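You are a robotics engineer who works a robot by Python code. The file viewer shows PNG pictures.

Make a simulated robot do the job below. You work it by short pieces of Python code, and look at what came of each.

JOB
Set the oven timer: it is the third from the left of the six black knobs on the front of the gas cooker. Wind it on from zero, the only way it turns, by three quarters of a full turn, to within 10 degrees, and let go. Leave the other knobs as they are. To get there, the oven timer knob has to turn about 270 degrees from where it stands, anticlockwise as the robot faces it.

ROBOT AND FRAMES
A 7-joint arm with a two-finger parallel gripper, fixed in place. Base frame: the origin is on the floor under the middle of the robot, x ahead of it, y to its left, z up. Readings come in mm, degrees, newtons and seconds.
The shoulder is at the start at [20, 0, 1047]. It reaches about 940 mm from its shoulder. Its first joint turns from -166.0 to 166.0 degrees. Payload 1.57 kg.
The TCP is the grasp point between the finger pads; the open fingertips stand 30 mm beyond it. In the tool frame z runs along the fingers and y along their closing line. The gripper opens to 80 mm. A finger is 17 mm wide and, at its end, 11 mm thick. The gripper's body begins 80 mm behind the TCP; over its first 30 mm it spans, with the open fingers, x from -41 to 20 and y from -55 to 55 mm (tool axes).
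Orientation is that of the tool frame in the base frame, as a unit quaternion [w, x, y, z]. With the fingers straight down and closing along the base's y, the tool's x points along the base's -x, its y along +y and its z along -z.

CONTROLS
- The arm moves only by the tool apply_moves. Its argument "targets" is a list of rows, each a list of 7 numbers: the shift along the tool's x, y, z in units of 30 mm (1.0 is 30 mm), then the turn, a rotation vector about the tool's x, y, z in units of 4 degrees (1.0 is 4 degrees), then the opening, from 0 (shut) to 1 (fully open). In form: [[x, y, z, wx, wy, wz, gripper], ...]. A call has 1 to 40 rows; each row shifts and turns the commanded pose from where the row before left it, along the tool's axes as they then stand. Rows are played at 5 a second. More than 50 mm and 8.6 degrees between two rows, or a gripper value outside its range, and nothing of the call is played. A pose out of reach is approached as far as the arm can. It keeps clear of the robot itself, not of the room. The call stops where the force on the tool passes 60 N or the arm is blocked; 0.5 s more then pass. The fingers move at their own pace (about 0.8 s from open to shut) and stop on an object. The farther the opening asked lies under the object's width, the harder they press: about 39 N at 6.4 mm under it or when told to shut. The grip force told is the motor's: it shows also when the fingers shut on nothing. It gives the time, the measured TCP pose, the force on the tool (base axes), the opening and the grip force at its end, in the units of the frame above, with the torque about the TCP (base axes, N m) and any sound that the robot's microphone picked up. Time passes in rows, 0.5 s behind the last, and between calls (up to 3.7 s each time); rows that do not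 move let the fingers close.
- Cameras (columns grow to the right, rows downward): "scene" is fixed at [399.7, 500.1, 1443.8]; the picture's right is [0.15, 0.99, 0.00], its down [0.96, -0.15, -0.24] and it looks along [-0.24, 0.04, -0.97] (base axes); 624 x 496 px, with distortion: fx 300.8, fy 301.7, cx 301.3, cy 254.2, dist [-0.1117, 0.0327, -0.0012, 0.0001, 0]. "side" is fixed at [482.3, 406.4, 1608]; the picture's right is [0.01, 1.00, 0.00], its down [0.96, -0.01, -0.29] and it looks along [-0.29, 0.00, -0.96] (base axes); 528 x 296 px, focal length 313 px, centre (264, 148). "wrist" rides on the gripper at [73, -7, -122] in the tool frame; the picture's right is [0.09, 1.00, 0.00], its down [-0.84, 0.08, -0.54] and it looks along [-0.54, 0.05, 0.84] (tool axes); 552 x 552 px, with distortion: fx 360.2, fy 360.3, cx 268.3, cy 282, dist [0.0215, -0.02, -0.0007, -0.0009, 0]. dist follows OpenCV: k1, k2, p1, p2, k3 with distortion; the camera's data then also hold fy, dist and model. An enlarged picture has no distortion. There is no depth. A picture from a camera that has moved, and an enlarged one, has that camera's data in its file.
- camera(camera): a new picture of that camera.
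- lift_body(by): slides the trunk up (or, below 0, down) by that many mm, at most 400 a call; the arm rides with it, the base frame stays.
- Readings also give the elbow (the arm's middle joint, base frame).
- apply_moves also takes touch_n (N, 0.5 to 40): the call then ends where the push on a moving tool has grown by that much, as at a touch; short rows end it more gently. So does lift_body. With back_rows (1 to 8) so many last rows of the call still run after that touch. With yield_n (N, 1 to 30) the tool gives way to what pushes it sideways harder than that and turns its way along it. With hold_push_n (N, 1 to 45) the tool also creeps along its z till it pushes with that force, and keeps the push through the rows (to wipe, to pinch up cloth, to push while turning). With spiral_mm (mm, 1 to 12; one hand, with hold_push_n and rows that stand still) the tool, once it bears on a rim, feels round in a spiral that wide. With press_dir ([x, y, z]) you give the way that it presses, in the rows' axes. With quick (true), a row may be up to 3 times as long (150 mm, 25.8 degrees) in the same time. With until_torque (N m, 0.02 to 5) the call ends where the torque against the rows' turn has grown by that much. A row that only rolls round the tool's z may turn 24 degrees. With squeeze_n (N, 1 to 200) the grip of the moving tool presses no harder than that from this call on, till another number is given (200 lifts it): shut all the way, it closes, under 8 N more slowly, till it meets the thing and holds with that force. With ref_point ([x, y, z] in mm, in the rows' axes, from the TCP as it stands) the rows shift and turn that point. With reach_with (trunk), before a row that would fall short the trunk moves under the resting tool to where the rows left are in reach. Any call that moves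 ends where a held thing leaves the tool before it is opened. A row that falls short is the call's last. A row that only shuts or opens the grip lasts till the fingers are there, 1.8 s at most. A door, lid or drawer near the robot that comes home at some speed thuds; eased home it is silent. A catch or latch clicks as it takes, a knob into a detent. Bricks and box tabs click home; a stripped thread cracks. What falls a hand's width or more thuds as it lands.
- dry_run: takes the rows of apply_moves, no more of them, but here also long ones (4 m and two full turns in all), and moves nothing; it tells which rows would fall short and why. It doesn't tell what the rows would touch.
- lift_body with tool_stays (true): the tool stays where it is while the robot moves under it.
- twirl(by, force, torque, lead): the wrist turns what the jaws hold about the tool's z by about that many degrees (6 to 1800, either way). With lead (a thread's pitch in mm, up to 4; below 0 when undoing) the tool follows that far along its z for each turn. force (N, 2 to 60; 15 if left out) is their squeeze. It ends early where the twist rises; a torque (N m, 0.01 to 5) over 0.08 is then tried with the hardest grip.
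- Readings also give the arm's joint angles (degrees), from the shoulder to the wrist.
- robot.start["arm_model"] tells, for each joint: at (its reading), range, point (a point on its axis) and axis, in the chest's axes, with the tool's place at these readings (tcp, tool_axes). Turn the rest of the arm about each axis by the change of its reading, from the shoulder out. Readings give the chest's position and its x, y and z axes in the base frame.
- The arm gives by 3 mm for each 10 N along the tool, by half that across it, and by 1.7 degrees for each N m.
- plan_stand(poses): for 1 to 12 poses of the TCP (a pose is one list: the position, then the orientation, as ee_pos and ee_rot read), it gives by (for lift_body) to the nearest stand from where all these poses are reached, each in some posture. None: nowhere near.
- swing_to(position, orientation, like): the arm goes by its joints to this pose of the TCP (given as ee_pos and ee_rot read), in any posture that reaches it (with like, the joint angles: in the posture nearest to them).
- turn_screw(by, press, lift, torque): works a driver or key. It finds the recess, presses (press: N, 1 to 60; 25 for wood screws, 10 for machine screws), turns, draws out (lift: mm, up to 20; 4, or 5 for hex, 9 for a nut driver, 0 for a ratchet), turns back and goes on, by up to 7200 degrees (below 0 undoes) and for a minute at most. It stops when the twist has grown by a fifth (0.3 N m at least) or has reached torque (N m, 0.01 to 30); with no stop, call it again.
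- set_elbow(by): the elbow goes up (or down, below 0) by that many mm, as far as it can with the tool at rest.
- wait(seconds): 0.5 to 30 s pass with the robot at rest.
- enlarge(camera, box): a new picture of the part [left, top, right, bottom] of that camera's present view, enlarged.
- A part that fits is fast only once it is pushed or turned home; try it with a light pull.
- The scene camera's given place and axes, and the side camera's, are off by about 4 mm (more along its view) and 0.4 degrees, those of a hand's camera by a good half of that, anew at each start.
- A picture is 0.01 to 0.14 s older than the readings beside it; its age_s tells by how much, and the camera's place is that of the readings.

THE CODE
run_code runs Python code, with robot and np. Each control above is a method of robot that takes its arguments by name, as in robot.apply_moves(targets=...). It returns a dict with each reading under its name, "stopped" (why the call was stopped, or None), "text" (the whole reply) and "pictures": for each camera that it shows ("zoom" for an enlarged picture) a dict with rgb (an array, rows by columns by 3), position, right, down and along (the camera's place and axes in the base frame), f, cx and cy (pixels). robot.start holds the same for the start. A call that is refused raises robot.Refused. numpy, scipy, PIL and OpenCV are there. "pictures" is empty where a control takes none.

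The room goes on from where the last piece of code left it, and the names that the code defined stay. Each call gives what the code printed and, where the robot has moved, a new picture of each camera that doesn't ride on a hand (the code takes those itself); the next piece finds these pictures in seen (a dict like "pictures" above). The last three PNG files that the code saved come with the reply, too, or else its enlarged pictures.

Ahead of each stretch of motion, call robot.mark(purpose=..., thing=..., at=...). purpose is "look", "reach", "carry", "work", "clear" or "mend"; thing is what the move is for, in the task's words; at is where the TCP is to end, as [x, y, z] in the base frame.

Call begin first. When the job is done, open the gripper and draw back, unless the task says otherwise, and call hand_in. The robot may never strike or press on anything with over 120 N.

Request:
begin()

```text
The code runs in /workdir/runs/start0.
time_s: 0.0
ee_pos: [47.6, 546.8, 1004.6]
ee_rot: [0.001, 0.0, 1.0, 0.0]
force: [-0.2, 0.2, -0.3]
moment: [0.02, -0.02, 0.02]
grip_width: 80.0
grasp_force: 0.0
joint angles: [-82.7, 30.6, 6.4, 83.5, -3.6, 66.1, 89.7]
elbow: [44.1, 214.5, 1340.7]
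trunk travel left (down, up): [-62.0, 53.0]
chest position: [0.2, 0.5, 1047.2]
chest axes: [[1.0, 0.0004, 0.0], [-0.0004, 1.0, 0.0], [0.0, 0.0, 1.0]]
at 0 s; pictures: scene, side
```

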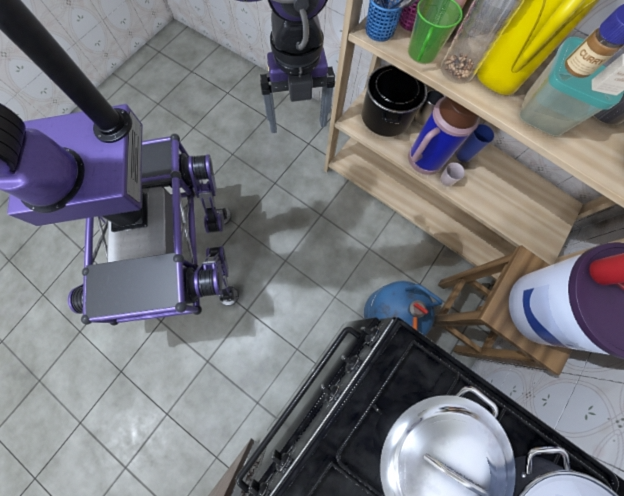

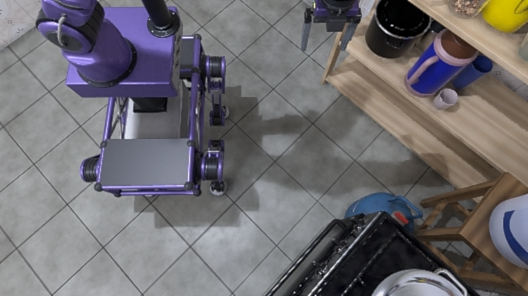

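```python
import numpy as np, cv2
from PIL import Image
print(robot.start.keys())
print(robot.start['arm_model'])
for k,p in robot.start['pictures'].items():
    print(k,{a:b for a,b in p.items() if a!='rgb'})
z1=robot.enlarge(camera='scene',box=[220,300,420,496])
z2=robot.enlarge(camera='side',box=[260,190,420,296])
w=robot.camera(camera='wrist')
Image.fromarray(z1['pictures']['zoom']['rgb']).save('a.png')
Image.fromarray(z2['pictures']['zoom']['rgb']).save('b.png')
Image.fromarray(w['pictures']['wrist']['rgb']).save('c.png')
print(z1['text']);print(w['text'])
```

```text
dict_keys(['stopped', 'text', 'time_s', 'ee_pos', 'ee_rot', 'force', 'moment', 'grip_width', 'grasp_force', 'joint angles', 'elbow', 'trunk travel left (down, up)', 'chest position', 'chest axes', 'pictures', 'arm_model'])
{'at': [-82.69, 30.6, 6.45, 83.46, -3.59, 66.14, 89.67], 'range': [[-164.0, 164.0], [-84.0, 118.0], [-147.0, 147.0], [2.0, 147.0], [-164.0, 164.0], [-115.0, 115.0], [-172.0, 172.0]], 'point': [[20.0, 0.0, -150.0], [20.0, 0.0, 0.0], [27.0, 54.5, 93.0], [43.2, 212.8, 291.7], [46.1, 329.8, 279.2], [47.3, 547.4, 182.9], [47.3, 547.4, 112.9]], 'axis': [[0.0, 0.0, -1.0], [-0.9919, 0.1273, 0.0], [0.0648, 0.5049, 0.8607], [-0.9979, 0.0306, 0.0571], [0.0049, 0.9145, -0.4045], [-1.0, 0.0054, -0.0001], [0.0001, 0.0, -1.0]], 'slides': [False, False, False, False, False, False, False], 'tcp': [47.3, 547.4, -42.1], 'tool_axes': [[-1.0, -0.0004, -0.0001], [-0.0004, 1.0, 0.0], [0.0001, 0.0, -1.0]]}
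scene {'position': array([ 399.7,  500.1, 1443.8]), 'right': array([0.1499, 0.9887, 0.    ]), 'down': array([ 0.9602, -0.1455, -0.2382]), 'along': array([-0.2355,  0.0357, -0.9712]), 'f': 300.8, 'cx': 301.3, 'cy': 254.2, 'fy': 301.7, 'dist': array([-1.117e-01,  3.270e-02, -1.200e-03,  1.000e-04,  0.000e+00]), 'model': 'radial', 'age_s': 0.076}
wrist {'position': array([ -25.8,  540.3, 1125.1]), 'right': array([-9.260e-02,  9.957e-01,  4.000e-04]), 'down': array([0.8369, 0.0775, 0.5419]), 'along': array([ 0.5395,  0.0505, -0.8404]), 'f': 360.2, 'cx': 268.3, 'cy': 282.0, 'fy': 360.3, 'dist': array([ 0.0215, -0.02  , -0.0007, -0.0009,  0.    ]), 'model': 'radial', 'age_s': 0.037}
side {'position': array([ 482.3,  406.4, 1608. ]), 'right': array([0.0106, 0.9999, 0.    ]), 'down': array([ 0.9574, -0.0102, -0.2887]), 'along': array([-0.2887,  0.0031, -0.9574]), 'f': 313.4, 'cx': 264.0, 'cy': 148.0, 'age_s': 0.071}
2.30 times; it has an f, cx and cy of its own
taken
at 0 s; pictures: a.png, b.png, c.png
```

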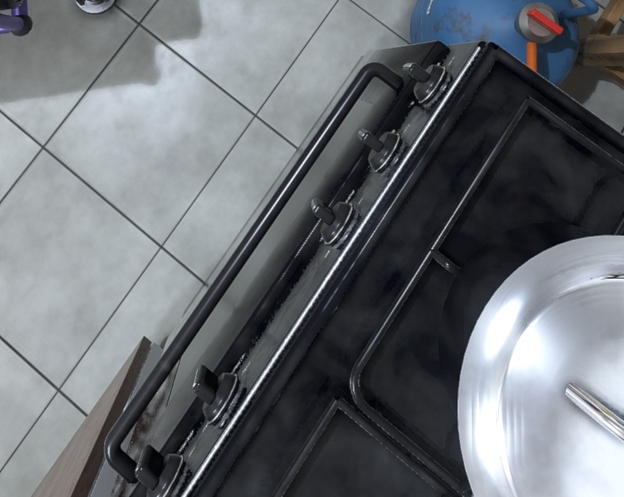

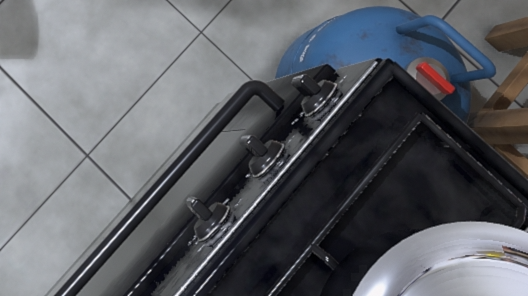

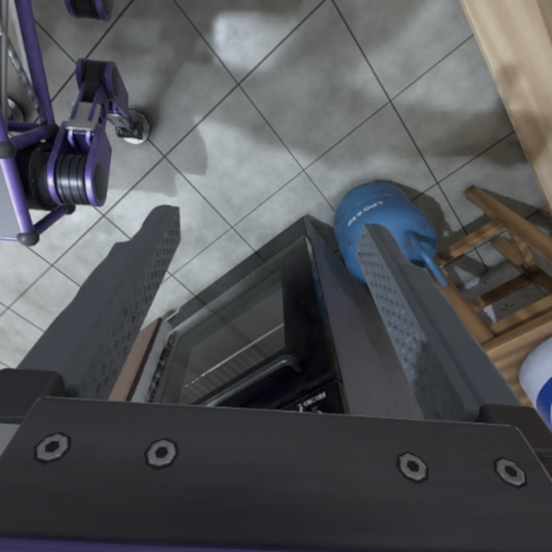

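```python
z1=robot.enlarge(camera='scene',box=[315,320,419,403])['pictures']['zoom']
z2=robot.enlarge(camera='side',box=[295,215,405,277])['pictures']['zoom']
z3=robot.enlarge(camera='scene',box=[230,413,334,496])['pictures']['zoom']
def sv(p,n,s=2,g=0.7):
    a=p['rgb'].astype(float)/255
    a=(a**g*255).astype(np.uint8)
    Image.fromarray(cv2.resize(a,None,fx=s,fy=s,interpolation=cv2.INTER_CUBIC)).save(n)
sv(z1,'a.png');sv(z2,'b.png');sv(z3,'c.png')
for p in (z1,z2,z3): print({a:b for a,b in p.items() if a!='rgb'},p['rgb'].shape)
```

```text
{'position': array([ 399.7,  500.1, 1443.8]), 'right': array([0.1499, 0.9887, 0.    ]), 'down': array([ 0.9602, -0.1455, -0.2382]), 'along': array([-0.2355,  0.0357, -0.9712]), 'f': 1674.1, 'cx': -68.8, 'cy': -367.7, 'age_s': 0.076} (497, 624, 3)
{'position': array([ 482.3,  406.4, 1608. ]), 'right': array([0.0106, 0.9999, 0.    ]), 'down': array([ 0.9574, -0.0102, -0.2887]), 'along': array([-0.2887,  0.0031, -0.9574]), 'f': 1496.3, 'cx': -146.6, 'cy': -319.9, 'age_s': 0.071} (296, 528, 3)
{'position': array([ 399.7,  500.1, 1443.8]), 'right': array([0.1499, 0.9887, 0.    ]), 'down': array([ 0.9602, -0.1455, -0.2382]), 'along': array([-0.2355,  0.0357, -0.9712]), 'f': 1552.9, 'cx': 419.5, 'cy': -844.9, 'age_s': 0.076} (497, 624, 3)
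at 0 s; pictures: a.png, b.png, c.png
```

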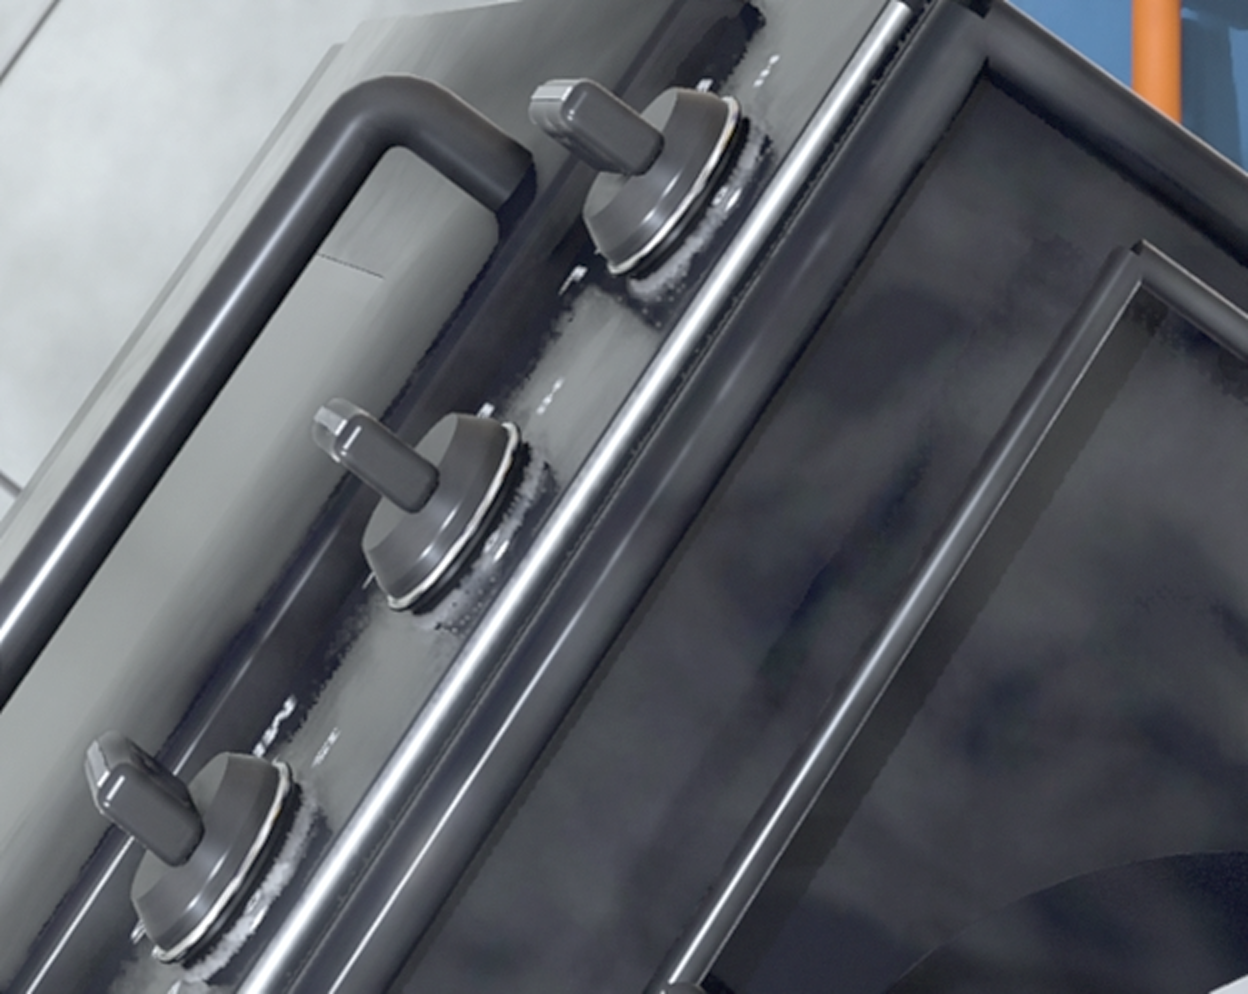

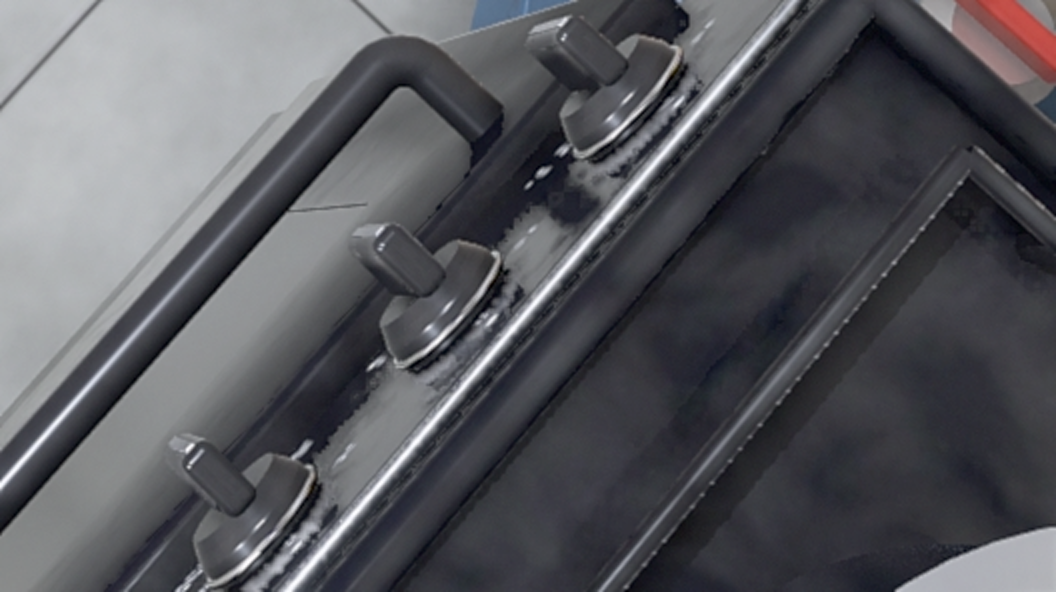

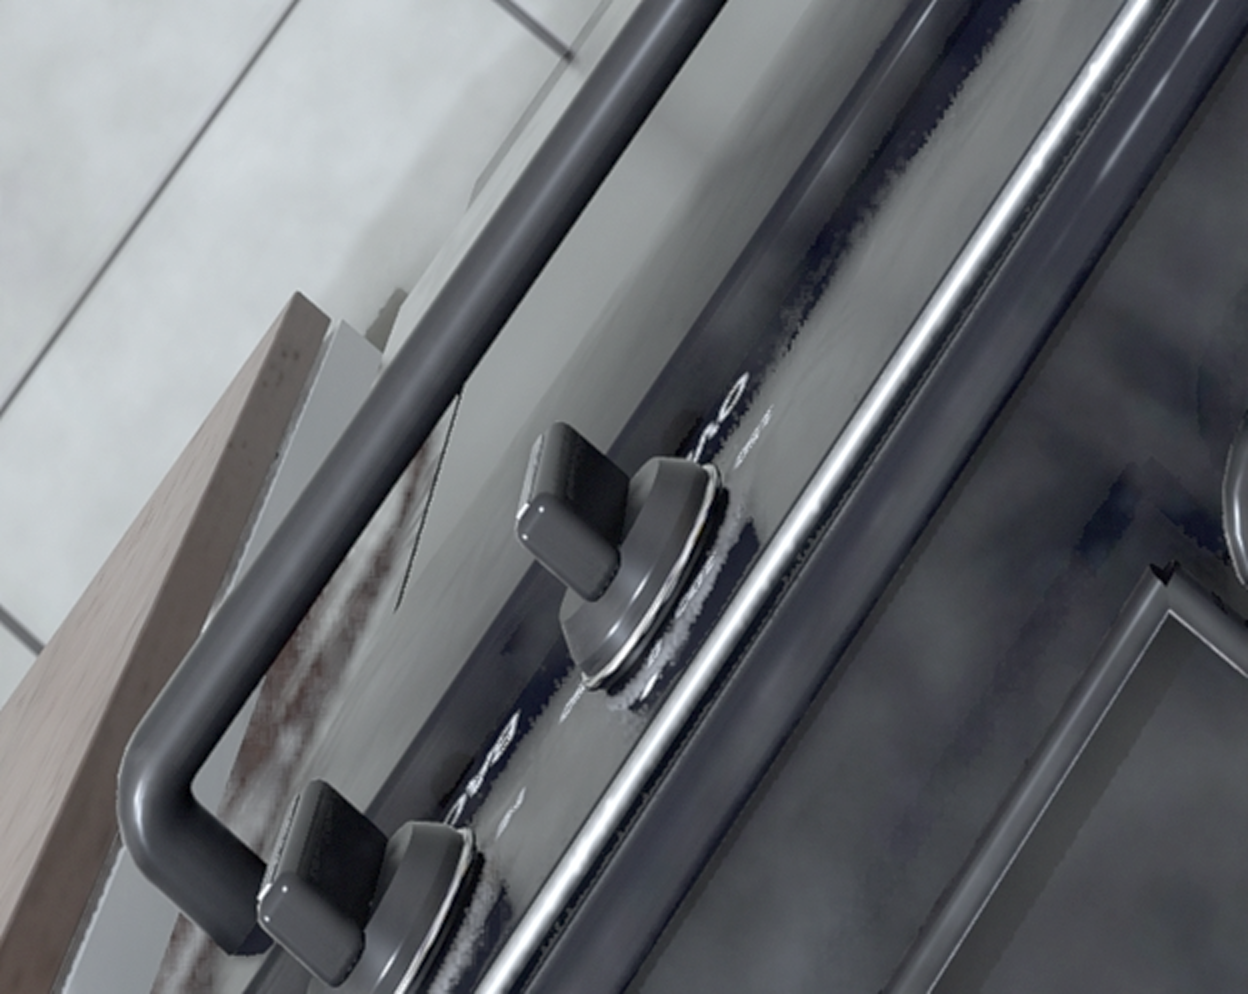

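```python
def ray(p,u,v):
    if 'dist' in p:
        K=np.array([[p['f'],0,p['cx']],[0,p.get('fy',p['f']),p['cy']],[0,0,1]])
        x,y=cv2.undistortPoints(np.array([[[u,v]]],float),K,np.array(p['dist']))[0,0]
    else:
        x=(u-p['cx'])/p['f'];y=(v-p['cy'])/p['f']
    d=x*np.array(p['right'])+y*np.array(p['down'])+np.array(p['along'])
    return np.array(p['position'],float),d/np.linalg.norm(d)
def tri(rs):
    A=np.zeros((3,3));b=np.zeros(3)
    for o,d in rs:
        M=np.eye(3)-np.outer(d,d);A+=M;b+=M@o
    X=np.linalg.solve(A,b)
    return X,[np.linalg.norm(np.cross(X-o,d)) for o,d in rs]
def r2(p,u,v,s=2): return ray(p,(u+.5)/s-.5,(v+.5)/s-.5)
np.set_printoptions(precision=2,suppress=True)
pts={'k1 tip top':((566,100),(553,34)),'k2 tip top':((338,437),(374,241)),'k3 tip top':((105,785),(186,460)),
'k1 root top':((648,160),(616,72)),'k2 root top':((425,497),(434,284)),'k3 root top':((190,850),(244,505)),
'k1 ringL':((735,100),(678,50)),'k1 ringR':((615,272),(578,156)),
'k2 ringL':((513,425),(498,253)),'k2 ringR':((395,606),(399,366)),
'k3 ringL':((284,765),(312,468)),'k3 ringR':((160,960),(210,585)),
'grate':((1140,247),(970,149)),'handle root':((520,185),(490,130)),'topcorner':((987,62),(872,22))}
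P={}
for k,(a,b) in pts.items():
    X,e=tri([r2(z1,*a),r2(z2,*b)]);P[k]=X;print(k,X,np.array(e))
```

```text
k1 tip top [423.83 636.41 772.68] [1.8 1.8]
k2 tip top [477.09 579.89 787.35] [2.44 2.44]
k3 tip top [530.52 527.42 785.03] [2.88 2.88]
k1 root top [435.73 643.54 802.46] [2.03 2.03]
k2 root top [488.14 592.2  798.89] [2.27 2.27]
k3 root top [541.   540.05 796.  ] [2.6 2.6]
k1 ringL [428.66 668.11 777.6 ] [2.19 2.19]
k1 ringR [456.24 638.25 778.87] [1.97 1.97]
k2 ringL [480.55 613.64 781.28] [2.5 2.5]
k2 ringR [508.75 585.78 779.61] [2.31 2.31]
k3 ringL [533.32 560.99 778.4 ] [2.91 2.91]
k3 ringR [561.06 532.29 783.07] [2.61 2.61]
grate [458.39 709.59 860.68] [2.18 2.18]
handle root [444.54 645.04 661.43] [2.11 2.11]
topcorner [426.27 698.77 836.95] [2.18 2.18]
at 0 s; pictures: none, as the robot has not moved
```

```python
from scipy.spatial.transform import Rotation as Rot
from scipy.optimize import least_squares
am=robot.start['arm_model']
CH=np.array(robot.start['chest position'])
def fk(q,ch=CH):
    R=np.eye(3);t=np.zeros(3);pp=[]
    for i in range(7):
        p=np.array(am['point'][i]);a=np.array(am['axis'][i]);a=a/np.linalg.norm(a)
        pp.append(R@p+t+ch)
        Ri=Rot.from_rotvec(a*np.radians(q[i]-am['at'][i])).as_matrix()
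        t=R@(p-Ri@p)+t;R=R@Ri
    return R@np.array(am['tcp'])+t+ch,R@np.array(am['tool_axes']).T,pp
def onz(r,z):
    o,d=r;return o+d*(z-o[2])/d[2]
# direction of the panel from chrome strip and the handle
a=onz(r2(z1,900,10),830);b=onz(r2(z3,490,985),830);print('strip',a,b,np.degrees(np.arctan2(*(b-a)[[1,0]])))
a=onz(r2(z2,790,10),830);b=onz(r2(z2,288,585),830);print('strip side',a,b,np.degrees(np.arctan2(*(b-a)[[1,0]])))
a=onz(r2(z1,340,145),665);b=onz(r2(z3,175,745),665);print('handle',a,b,np.degrees(np.arctan2(*(b-a)[[1,0]])))
print('k4',onz(r2(z3,650,577),780))
sc=robot.start['pictures']['scene']
print('shelf foot',onz(ray(sc,328,170),0))
n=np.array([0.713,0.701,0]);n/=np.linalg.norm(n)
def frame(n):
    x=np.array([0,0,1.])-n*n[2];x/=np.linalg.norm(x);return np.c_[x,np.cross(n,x),n]
R0=frame(n)
ring=np.array([547,546.6,781])
def ik(p,R,q0,j7=None,ch=CH):
    def f(q):
        pp,RR,_=fk(q,ch)
        e=list(pp-p)+list(300*Rot.from_matrix(RR@R.T).as_rotvec())
        e+= [q[6]-j7] if j7 is not None else list(0.001*(q-q0))
        return e
    s=least_squares(f,q0);return s.x,s.cost
for back in (120,40):
  for j7 in (180,170,160,150,140):
    q,c=ik(ring-back*n,R0,np.array([-45,70,0,80,0,-60,j7],float),j7)
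    print(back,j7,q,round(c,3),fk(q)[2][3])
```

```text
strip [414.42 685.63 830.  ] [699.44 395.3  830.  ] -45.52868634107034
strip side [423.46 682.99 830.  ] [558.28 545.98 830.  ] -45.46333512162837
handle [428.48 604.32 665.  ] [725.93 305.13 665.  ] -45.1674433642194
k4 [664.06 424.27 780.  ]
shelf foot [-386.48  763.87    0.  ]
120 180 [-47.5   71.48  -0.21 104.37   2.92 -85.84 180.  ] 0.0 [ 258.63  260.53 1127.49]
120 170 [-37.31  72.37  10.79 104.37  -3.86 -85.76 170.  ] 0.0 [ 297.53  220.32 1122.56]
120 160 [-27.5   75.1   21.42 104.37 -10.57 -84.49 160.  ] 0.0 [ 330.35  176.82 1107.46]
120 150 [-18.35  79.55  31.46 104.37 -17.1  -82.04 150.  ] 0.0 [ 355.61  131.55 1082.38]
120 140 [-10.01  85.6   40.79 104.37 -23.31 -78.41 140.  ] 0.0 [ 371.67   86.41 1047.73]
40 180 [-47.53  75.08  -0.87  87.91   2.91 -72.97 180.  ] 0.0 [ 261.73  263.59 1105.15]
40 170 [-37.95  75.94  11.47  87.91  -3.85 -72.89 170.  ] 0.0 [ 297.94  226.18 1100.48]
40 160 [-28.8   78.75  23.46  87.91 -10.55 -71.68 160.  ] 0.0 [ 328.36  186.28 1085.07]
40 150 [-20.44  83.37  34.86  87.91 -17.07 -69.36 150.  ] 0.0 [ 351.31  145.84 1059.47]
40 140 [-13.09  89.58  45.56  87.91 -23.27 -65.96 140.  ] 0.0 [ 365.22  107.12 1024.7 ]
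at 0 s; pictures: none, as the robot has not moved
```

```python
n=np.array([np.cos(np.radians(44.6)),np.sin(np.radians(44.6)),0]);R0=frame(n)
lat=R0[:,1]
q0=np.array(robot.start['joint angles'])
pre=ring-125*n
q1,c=ik(pre,R0,np.array([-45,70,0,80,0,-60,158],float),158)
print(q1,R0)
for s in np.linspace(0,1,11):
    p,R,pp=fk(q0+(q1-q0)*s)
    tip=p+30*R[:,2]
    p0=np.array(robot.start['ee_pos']);d=(pre-p0)/np.linalg.norm(pre-p0)
    print(round(s,1),p,'tip',tip,'out from panel',round((ring-tip)@n),'lat',round((tip-ring)@lat),'off line',round(np.linalg.norm(np.cross(p-p0,d))))
sd=robot.start['pictures']['side'];wr=robot.start['pictures']['wrist']
print('shelf foot',tri([ray(sc,328,170),ray(sd,325,82)]))
print('low shelf corner',tri([ray(sc,335,124),ray(sd,343,46)]))
print('stool corner',tri([ray(sc,520,246),ray(sd,507,173)]))
print('cup',tri([ray(sc,455,171),ray(sd,449,97)]))
sv(sc,'a.png',2,0.9);sv(sd,'b.png',2,0.9)
```

```text
[-25.48  75.71  23.34 105.3  -12.08 -84.83 158.  ] [[ 0.    0.7   0.71]
 [ 0.   -0.71  0.7 ]
 [ 1.    0.    0.  ]]
0.0 [  47.85  547.81 1004.85] tip [ 47.87 547.8  974.85] out from panel 355 lat -351 off line 1
0.1 [ 91.58 584.57 952.43] tip [ 91.49 589.06 922.77] out from panel 295 lat -350 off line 55
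0.2 [137.84 611.88 905.9 ] tip [138.09 620.82 877.27] out from panel 239 lat -340 off line 98
0.3 [185.22 629.32 865.96] tip [186.33 642.53 839.04] out from panel 189 lat -322 off line 129
0.4 [232.57 636.61 833.13] tip [235.11 653.73 808.62] out from panel 147 lat -295 off line 147
0.5 [278.9  633.54 807.73] tip [283.47 654.02 786.28] out from panel 112 lat -262 off line 153
0.6 [323.3  619.93 789.76] tip [330.5  642.97 771.96] out from panel 86 lat -221 off line 147
0.7 [364.77 595.58 778.93] tip [375.14 620.18 765.24] out from panel 71 lat -173 off line 128
0.8 [402.11 560.43 774.55] tip [416.07 585.32 765.32] out from panel 66 lat -120 off line 97
0.9 [433.81 514.63 775.65] tip [451.54 538.39 771.05] out from panel 74 lat -61 off line 54
1.0 [458.   458.83 781.  ] tip [479.36 479.9  781.  ] out from panel 95 lat 0 off line 0
shelf foot (array([-384.52,  762.32,    9.92]), [np.float64(3.021539985677714), np.float64(3.0215399856777347)])
low shelf corner (array([-160.39,  685.11,  683.36]), [np.float64(2.6818325702715526), np.float64(2.6818325702715655)])
stool corner (array([ 261.23, 1250.19,  541.7 ]), [np.float64(1.6450796219645065), np.float64(1.6450796219644483)])
cup (array([-102.59, 1201.11,  391.06]), [np.float64(0.8772850288602942), np.float64(0.8772850288603748)])
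at 0 s; pictures: a.png, b.png
```

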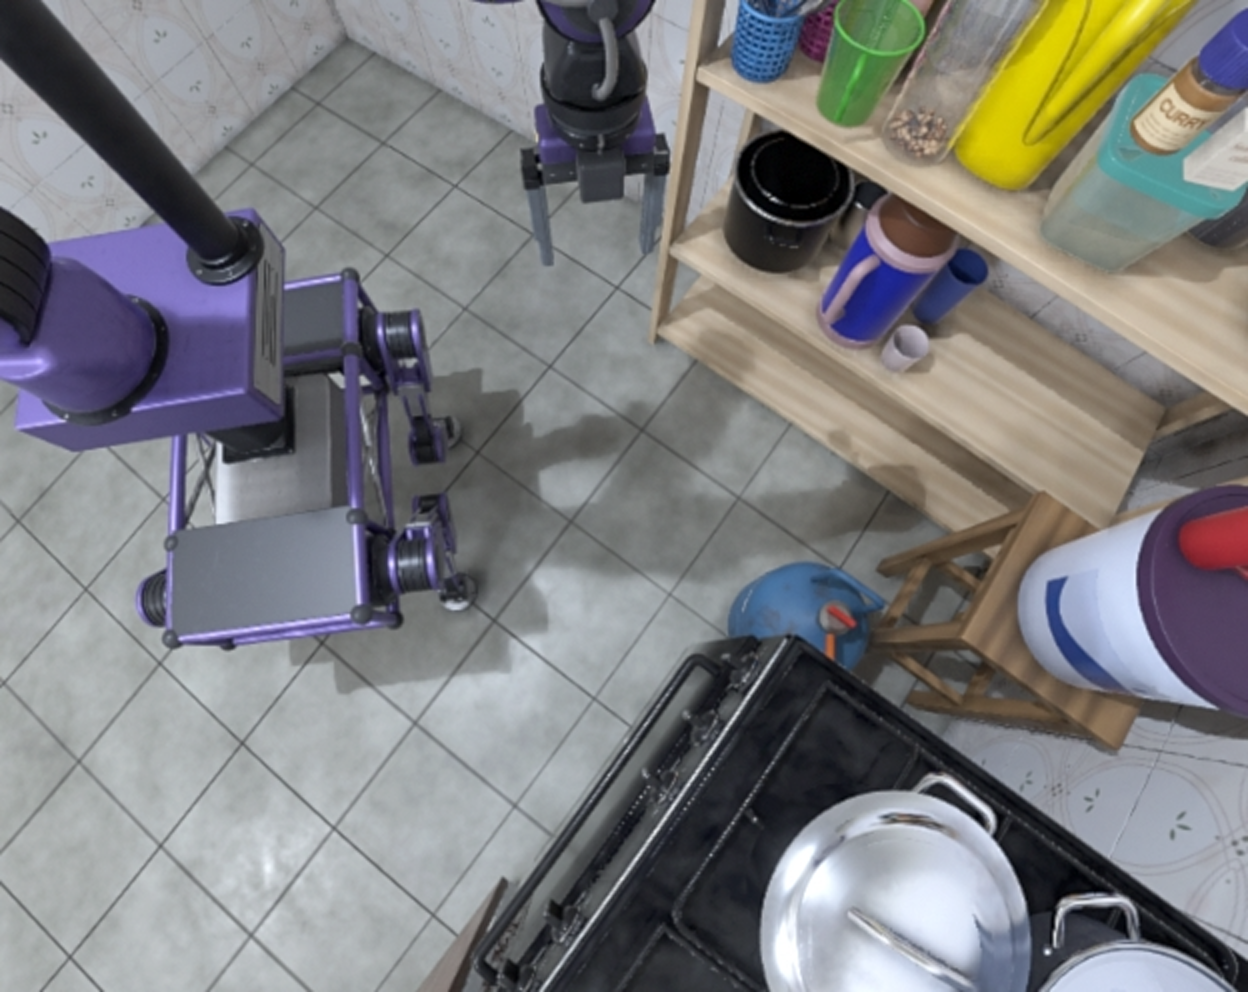

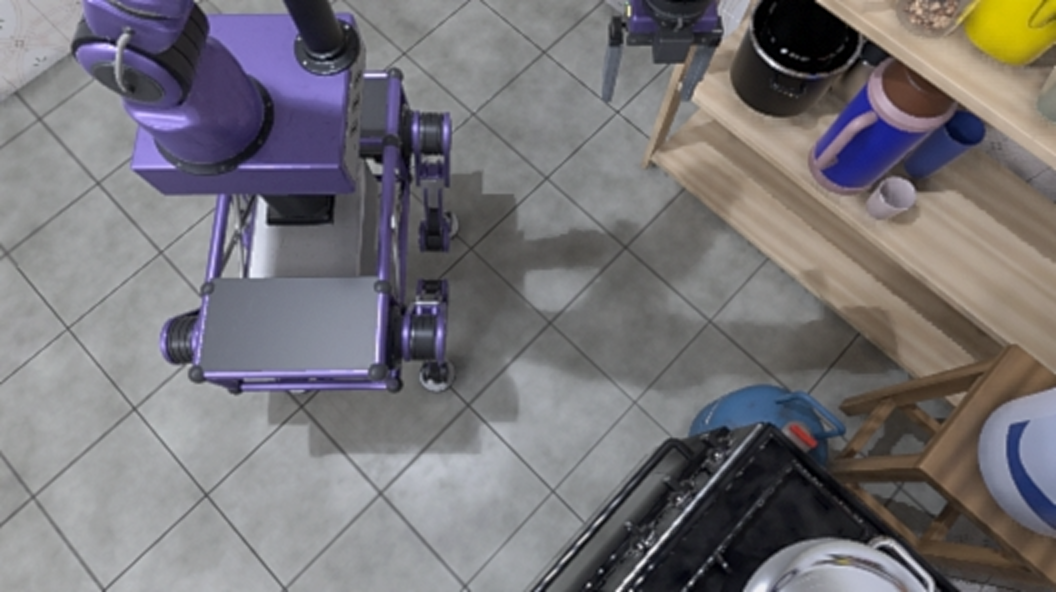

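```python
def quat(R):
    x,y,z,w=Rot.from_matrix(R).as_quat();return [float(w),float(x),float(y),float(z)]
def Rof(r):
    w,x,y,z=r['ee_rot'];return Rot.from_quat([x,y,z,w]).as_matrix()
pre=ring-140*n
q1,c=ik(pre,R0,q1,158)
print(q1)
robot.mark(purpose='reach',thing='oven timer knob',at=pre.tolist())
r=robot.swing_to(position=pre.tolist(),orientation=quat(R0),like=q1.tolist())
print(r['text'])
w1=robot.camera(camera='wrist')['pictures']['wrist']
sv(w1,'a.png',2,0.8)
```

```text
[-25.36  75.32  22.87 108.02 -12.19 -87.2  158.  ]
time_s: 4.0
ee_pos: [447.9, 448.5, 781.3]
ee_rot: [-0.269, 0.655, 0.268, 0.654]
force: [0.5, 0.7, -0.1]
moment: [-0.02, 0.01, -0.01]
grip_width: 80.0
grasp_force: 0.0
joint angles: [-23.3, 76.2, 25.2, 108.0, -13.5, -86.6, 155.8]
elbow: [340.0, 153.3, 1102.4]
trunk travel left (down, up): [-62.0, 53.0]
chest position: [0.2, 0.5, 1047.4]
chest axes: [[1.0, 0.0, 0.0], [0.0, 1.0, 0.0], [0.0, 0.0, 1.0]]
at 4 s; pictures: scene, side, a.png
```

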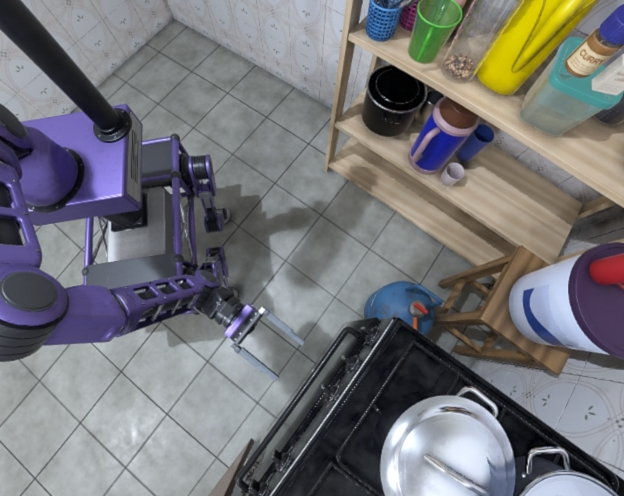

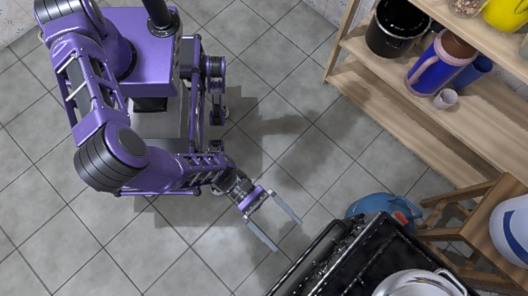

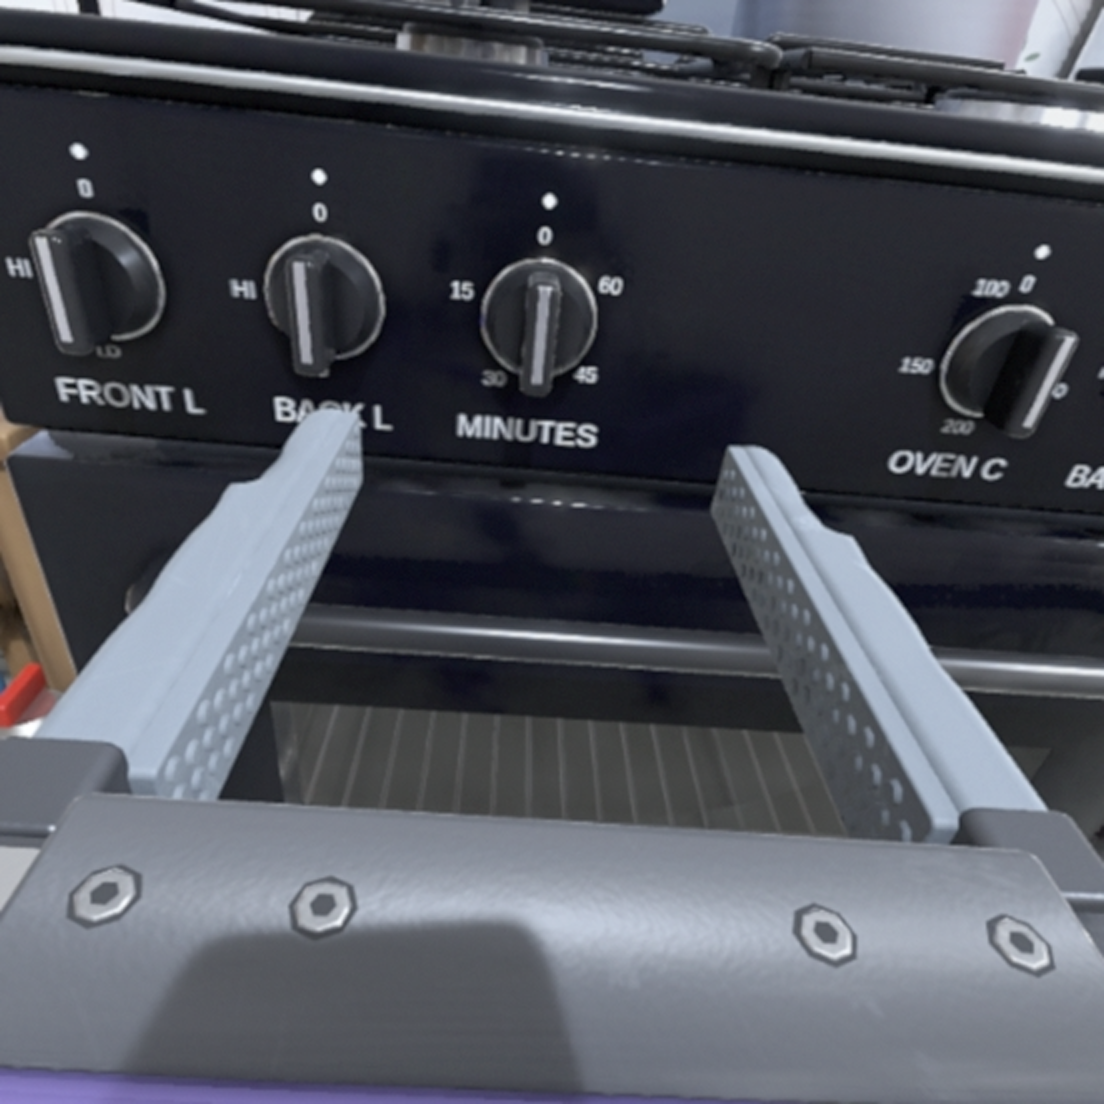

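```python
r_pre=r
wz1=robot.enlarge(camera='wrist',box=[210,90,330,210])['pictures']['zoom']
sv(wz1,'a.png',2,0.7)
wz1b=robot.enlarge(camera='wrist',box=[140,80,400,340])['pictures']['zoom']
sv(wz1b,'b.png',2,0.8)
sz=robot.enlarge(camera='scene',box=[260,320,364,403])['pictures']['zoom']
sv(sz,'c.png',2,0.8)
print({a:b for a,b in w1.items() if a!='rgb'})
```

```text
{'position': array([356.2, 368.4, 852.8]), 'right': array([ 0.7 , -0.71,  0.09]), 'down': array([-0.33, -0.43, -0.84]), 'along': array([ 0.63,  0.55, -0.54]), 'f': 360.2, 'cx': 268.3, 'cy': 282.0, 'fy': 360.3, 'dist': array([ 0.02, -0.02, -0.  , -0.  ,  0.  ]), 'model': 'radial', 'age_s': 0.029}
at 4 s; pictures: a.png, b.png, c.png
```

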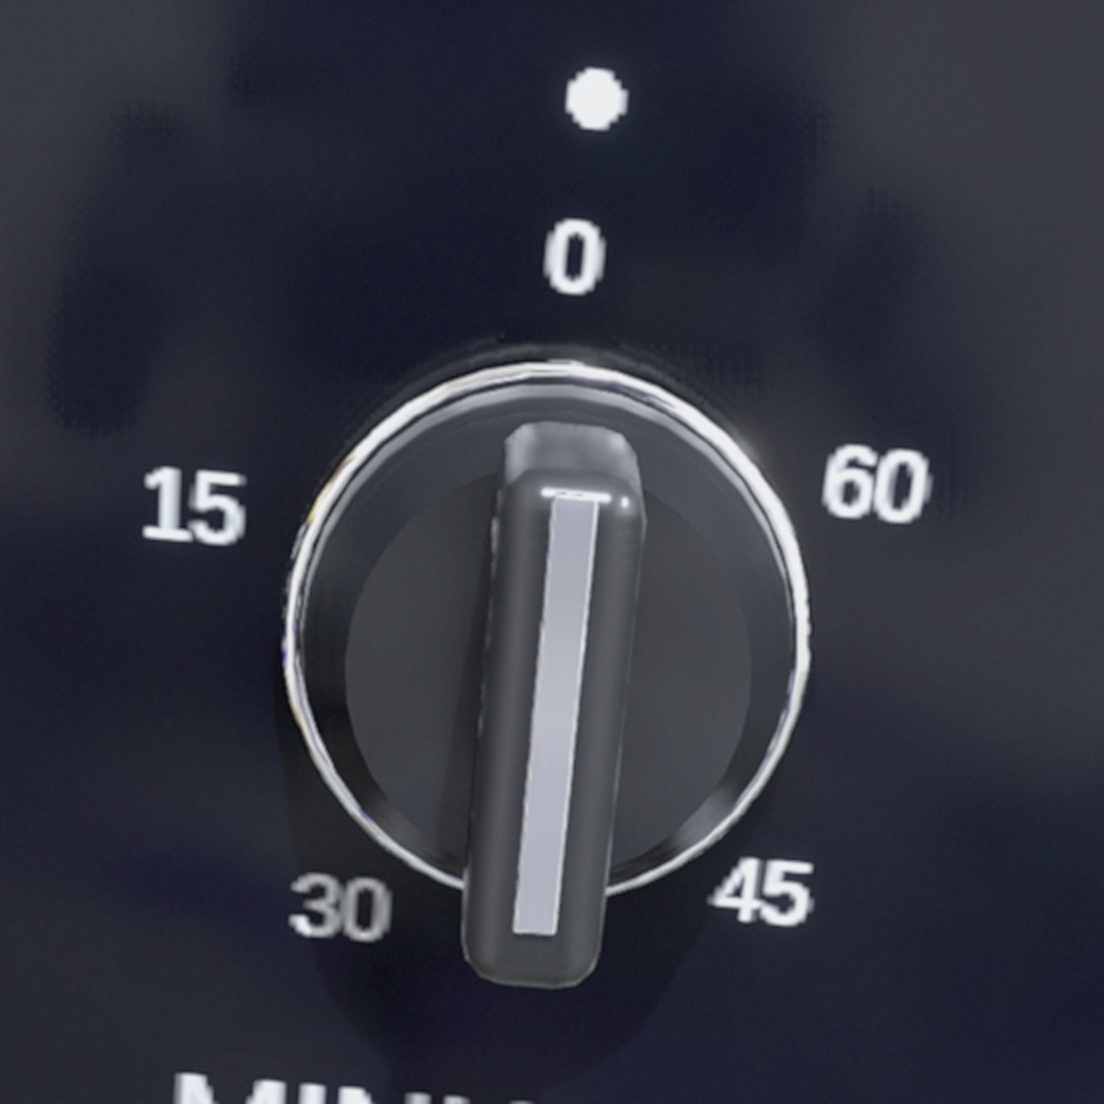

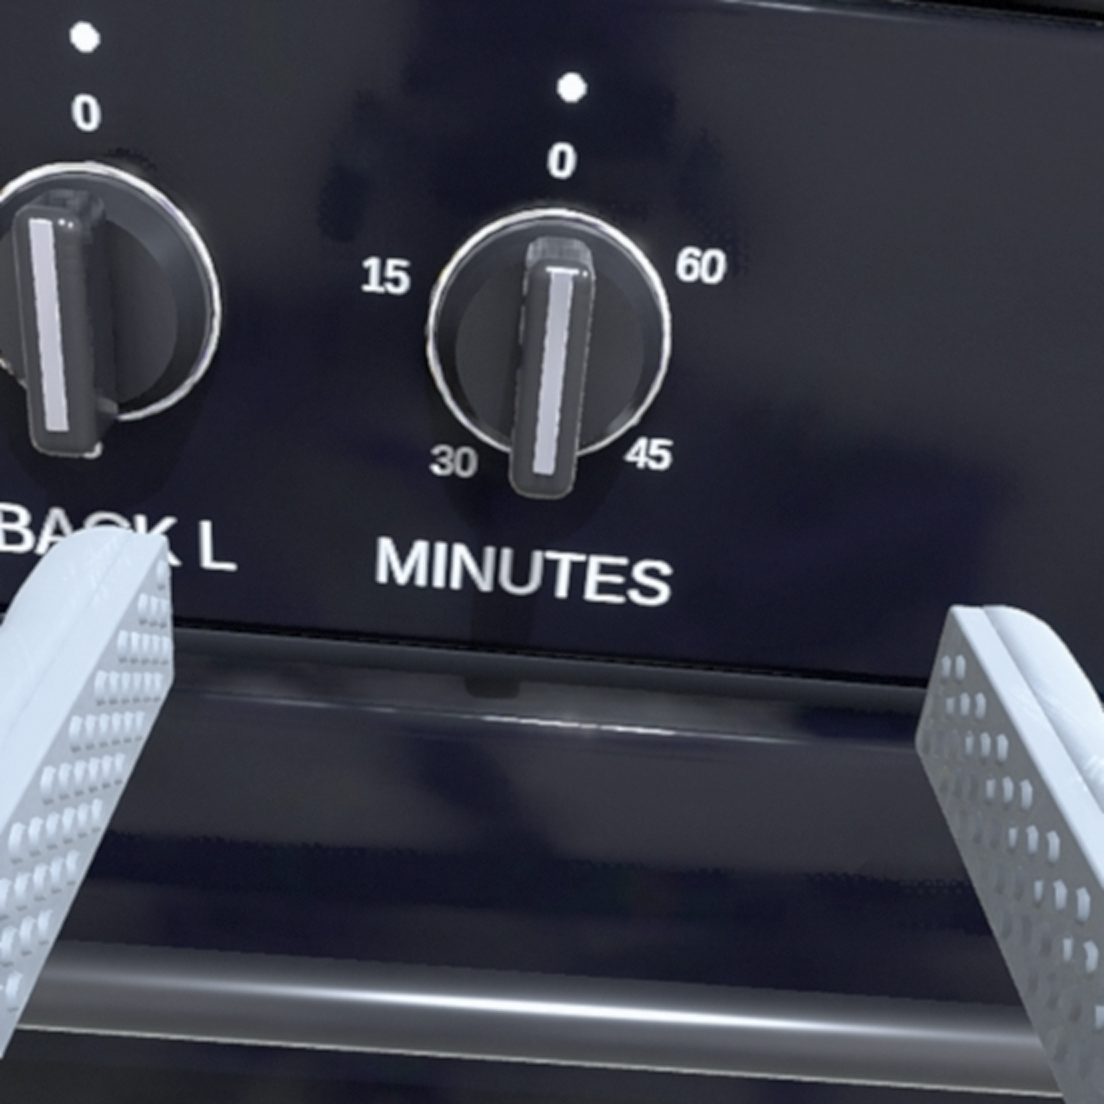

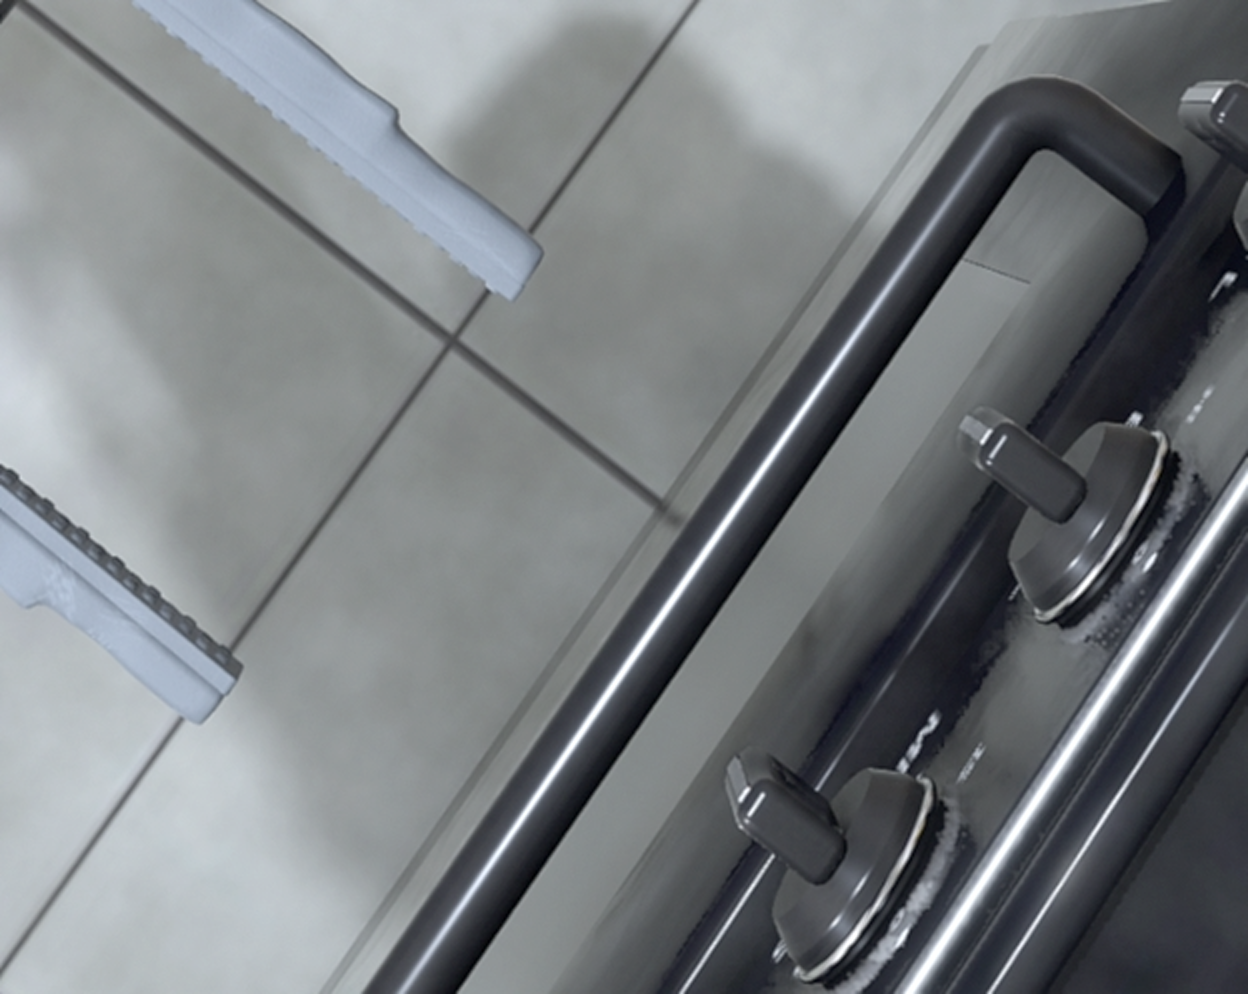

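```python
Rt=Rof(r_pre);pt=np.array(r_pre['ee_pos'])
T=lambda X:Rt.T@(X-pt)
def show(k,rs):
    X,e=tri(rs);print(k,X,'tool',T(X),np.array(e));return X
show('Ltip top',[r2(wz1b,165,536),r2(sz,512,300)])
show('Rtip top',[r2(wz1b,951,607),r2(sz,237,679)])
for k,uv in {'Lt':(165,536),'Lb':(174,672),'Rt':(951,607),'Rb':(917,745)}.items():
    o,d=r2(wz1b,*uv);o=T(o);d=Rt.T@d;print(k,o+d*(30-o[2])/d[2])
rl=show('ringL',[r2(wz1,287,605),r2(z1,284,765)])
rr=show('ringR',[r2(wz1,808,655),r2(z1,158,960)])
rc=show('ringC',[r2(wz1,547,631),r2(z1,221,862.5)])
show('ringC side',[r2(wz1,547,631),r2(z2,261,526.5)])
show('stripe top',[r2(wz1,576,494),r2(z1,97,795)])
show('stripe bot',[r2(wz1,535,934),r2(z1,92,750)])
show('root top',[r2(wz1,568,425),r2(z1,190,850)])
show('k2 ring',[r2(w1,324,297),r2(z1,454,515.5)])
show('k1 ring',[r2(w1,98,277),r2(z1,675,186)])
show('k4 ring',[r2(w1,1001,362),r2(z3,650,577)])
# rectify the panel
def proj(p,X):
    D=X-np.array(p['position']);z=D@p['along'];x=D@p['right']/z;y=D@p['down']/z
    if 'dist' in p:
        k1,k2,p1,p2,k3=p['dist'];rr_=x*x+y*y;s=1+k1*rr_+k2*rr_**2
        x,y=x*s+2*p1*x*y+p2*(rr_+2*x*x),y*s+p1*(rr_+2*y*y)+2*p2*x*y
    return x*p['f']+p['cx'],y*p.get('fy',p['f'])+p['cy']
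def rect(p,c,half=45,s=10):
    g=np.arange(-half*s,half*s+1)/s;A,B=np.meshgrid(g,g)
    X=c+A[...,None]*lat-B[...,None]*np.array([0,0,1.])
    u,v=proj(p,X);return cv2.remap(p['rgb'],u.astype(np.float32),v.astype(np.float32),cv2.INTER_CUBIC)
im=rect(wz1,rc);im=((im/255)**.7*255).astype(np.uint8)
cv2.circle(im,(450,450),200,(255,0,0),1);cv2.line(im,(450,0),(450,900),(0,255,0),1);cv2.line(im,(0,450),(900,450),(0,255,0),1)
Image.fromarray(im).save('a.png')
```

```text
Ltip top [437.99 496.48 792.45] tool [ 11.1  -41.14  26.63] [0.89 0.89]
Rtip top [494.12 438.16 792.54] tool [11.33 39.79 25.63] [0.78 0.78]
Lt [  9.86 -40.97  30.  ]
Lb [ -5.73 -40.62  30.  ]
Rt [ 9.59 42.03 30.  ]
Rb [-7.17 42.17 30.  ]
ringL [529.58 557.49 789.33] tool [  8.1  -20.24 134.68] [0.33 0.33]
ringR [557.9  529.57 789.12] tool [  7.97  19.52 135.23] [0.04 0.04]
ringC [543.74 543.53 789.16] tool [  7.97  -0.36 134.96] [0.05 0.05]
ringC side [548.36 547.66 787.63] tool [  6.44  -0.05 141.15] [0.09 0.09]
stripe top [525.4  523.49 804.96] tool [ 23.75   1.   107.82] [1. 1.]
stripe bot [524.39 524.1  775.06] tool [ -6.16  -0.1  107.55] [0.15 0.15]
root top [537.33 537.38 805.6 ] tool [ 24.39  -0.51 126.07] [0.08 0.08]
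k2 ring [492.17 596.3  789.2 ] tool [  7.87 -74.14 135.3 ] [0.14 0.14]
k1 ring [440.24 649.07 788.65] tool [   7.18 -148.18  135.4 ] [0.53 0.53]
k4 ring [660.62 425.31 788.59] tool [  7.7  165.88 135.15] [0.06 0.06]
at 4 s; pictures: a.png
```

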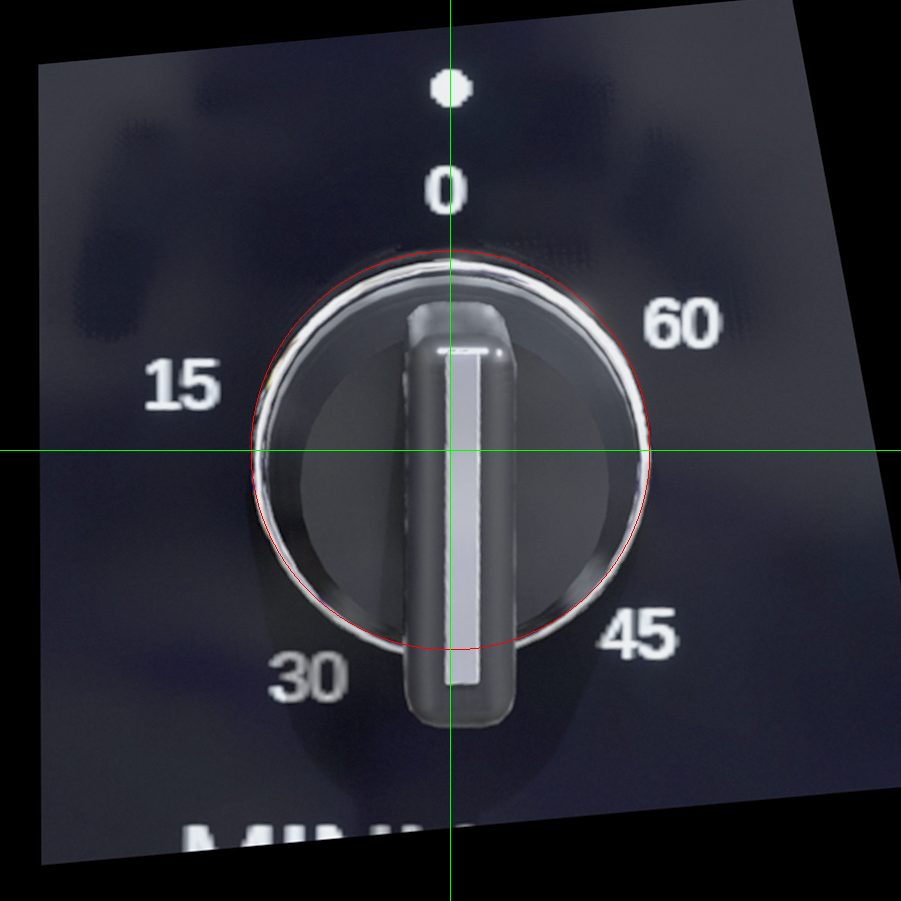

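```python
d=np.array([4.5,-0.8,90])/30
wts=np.array([1.5,3,3.5,3,2.2,1.4,.8]);wts/=wts.sum()
rows=[[*(d*k),0,0,0,g] for k,g in zip(wts,[.8,.6,.45,.35,.35,.35,.35])]
dr=robot.dry_run(targets=rows+[[0,0,0,0,0,-15/4,0]]*19)
print(dr['text'])
robot.mark(purpose='reach',thing='oven timer knob',at=(pt+Rt@np.array([4.5,-0.8,96])).tolist())
r=robot.apply_moves(targets=rows);print(r['text']);r_in=r
w2=robot.camera(camera='wrist')['pictures']['wrist']
wz2=robot.enlarge(camera='wrist',box=[180,120,360,300])['pictures']['zoom'];sv(wz2,'a.png',2,.75)
sz2=robot.enlarge(camera='scene',box=[280,340,384,423])['pictures']['zoom'];sv(sz2,'b.png',2,.75)
dz2=robot.enlarge(camera='side',box=[270,240,358,290])['pictures']['zoom'];sv(dz2,'c.png',2,.75)
```

```text
every row is in reach
time_s: 5.9
ee_pos: [511.0, 512.6, 785.2]
ee_rot: [-0.269, 0.654, 0.268, 0.654]
force: [0.3, -0.3, -0.5]
moment: [-0.02, -0.02, 0.01]
grip_width: 27.9
grasp_force: 0.1
joint angles: [-25.0, 79.4, 28.1, 90.5, -12.8, -72.5, 155.8]
elbow: [338.7, 167.4, 1083.2]
joints allow a turn about the tool's z of: [60.0, -360.0]
trunk travel left (down, up): [-62.0, 53.0]
chest position: [-0.4, -0.0, 1047.7]
chest axes: [[1.0, 0.0, 0.0], [0.0, 1.0, 0.0], [0.0, 0.0, 1.0]]
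at 6 s; pictures: scene, side, a.png, b.png, c.png
```

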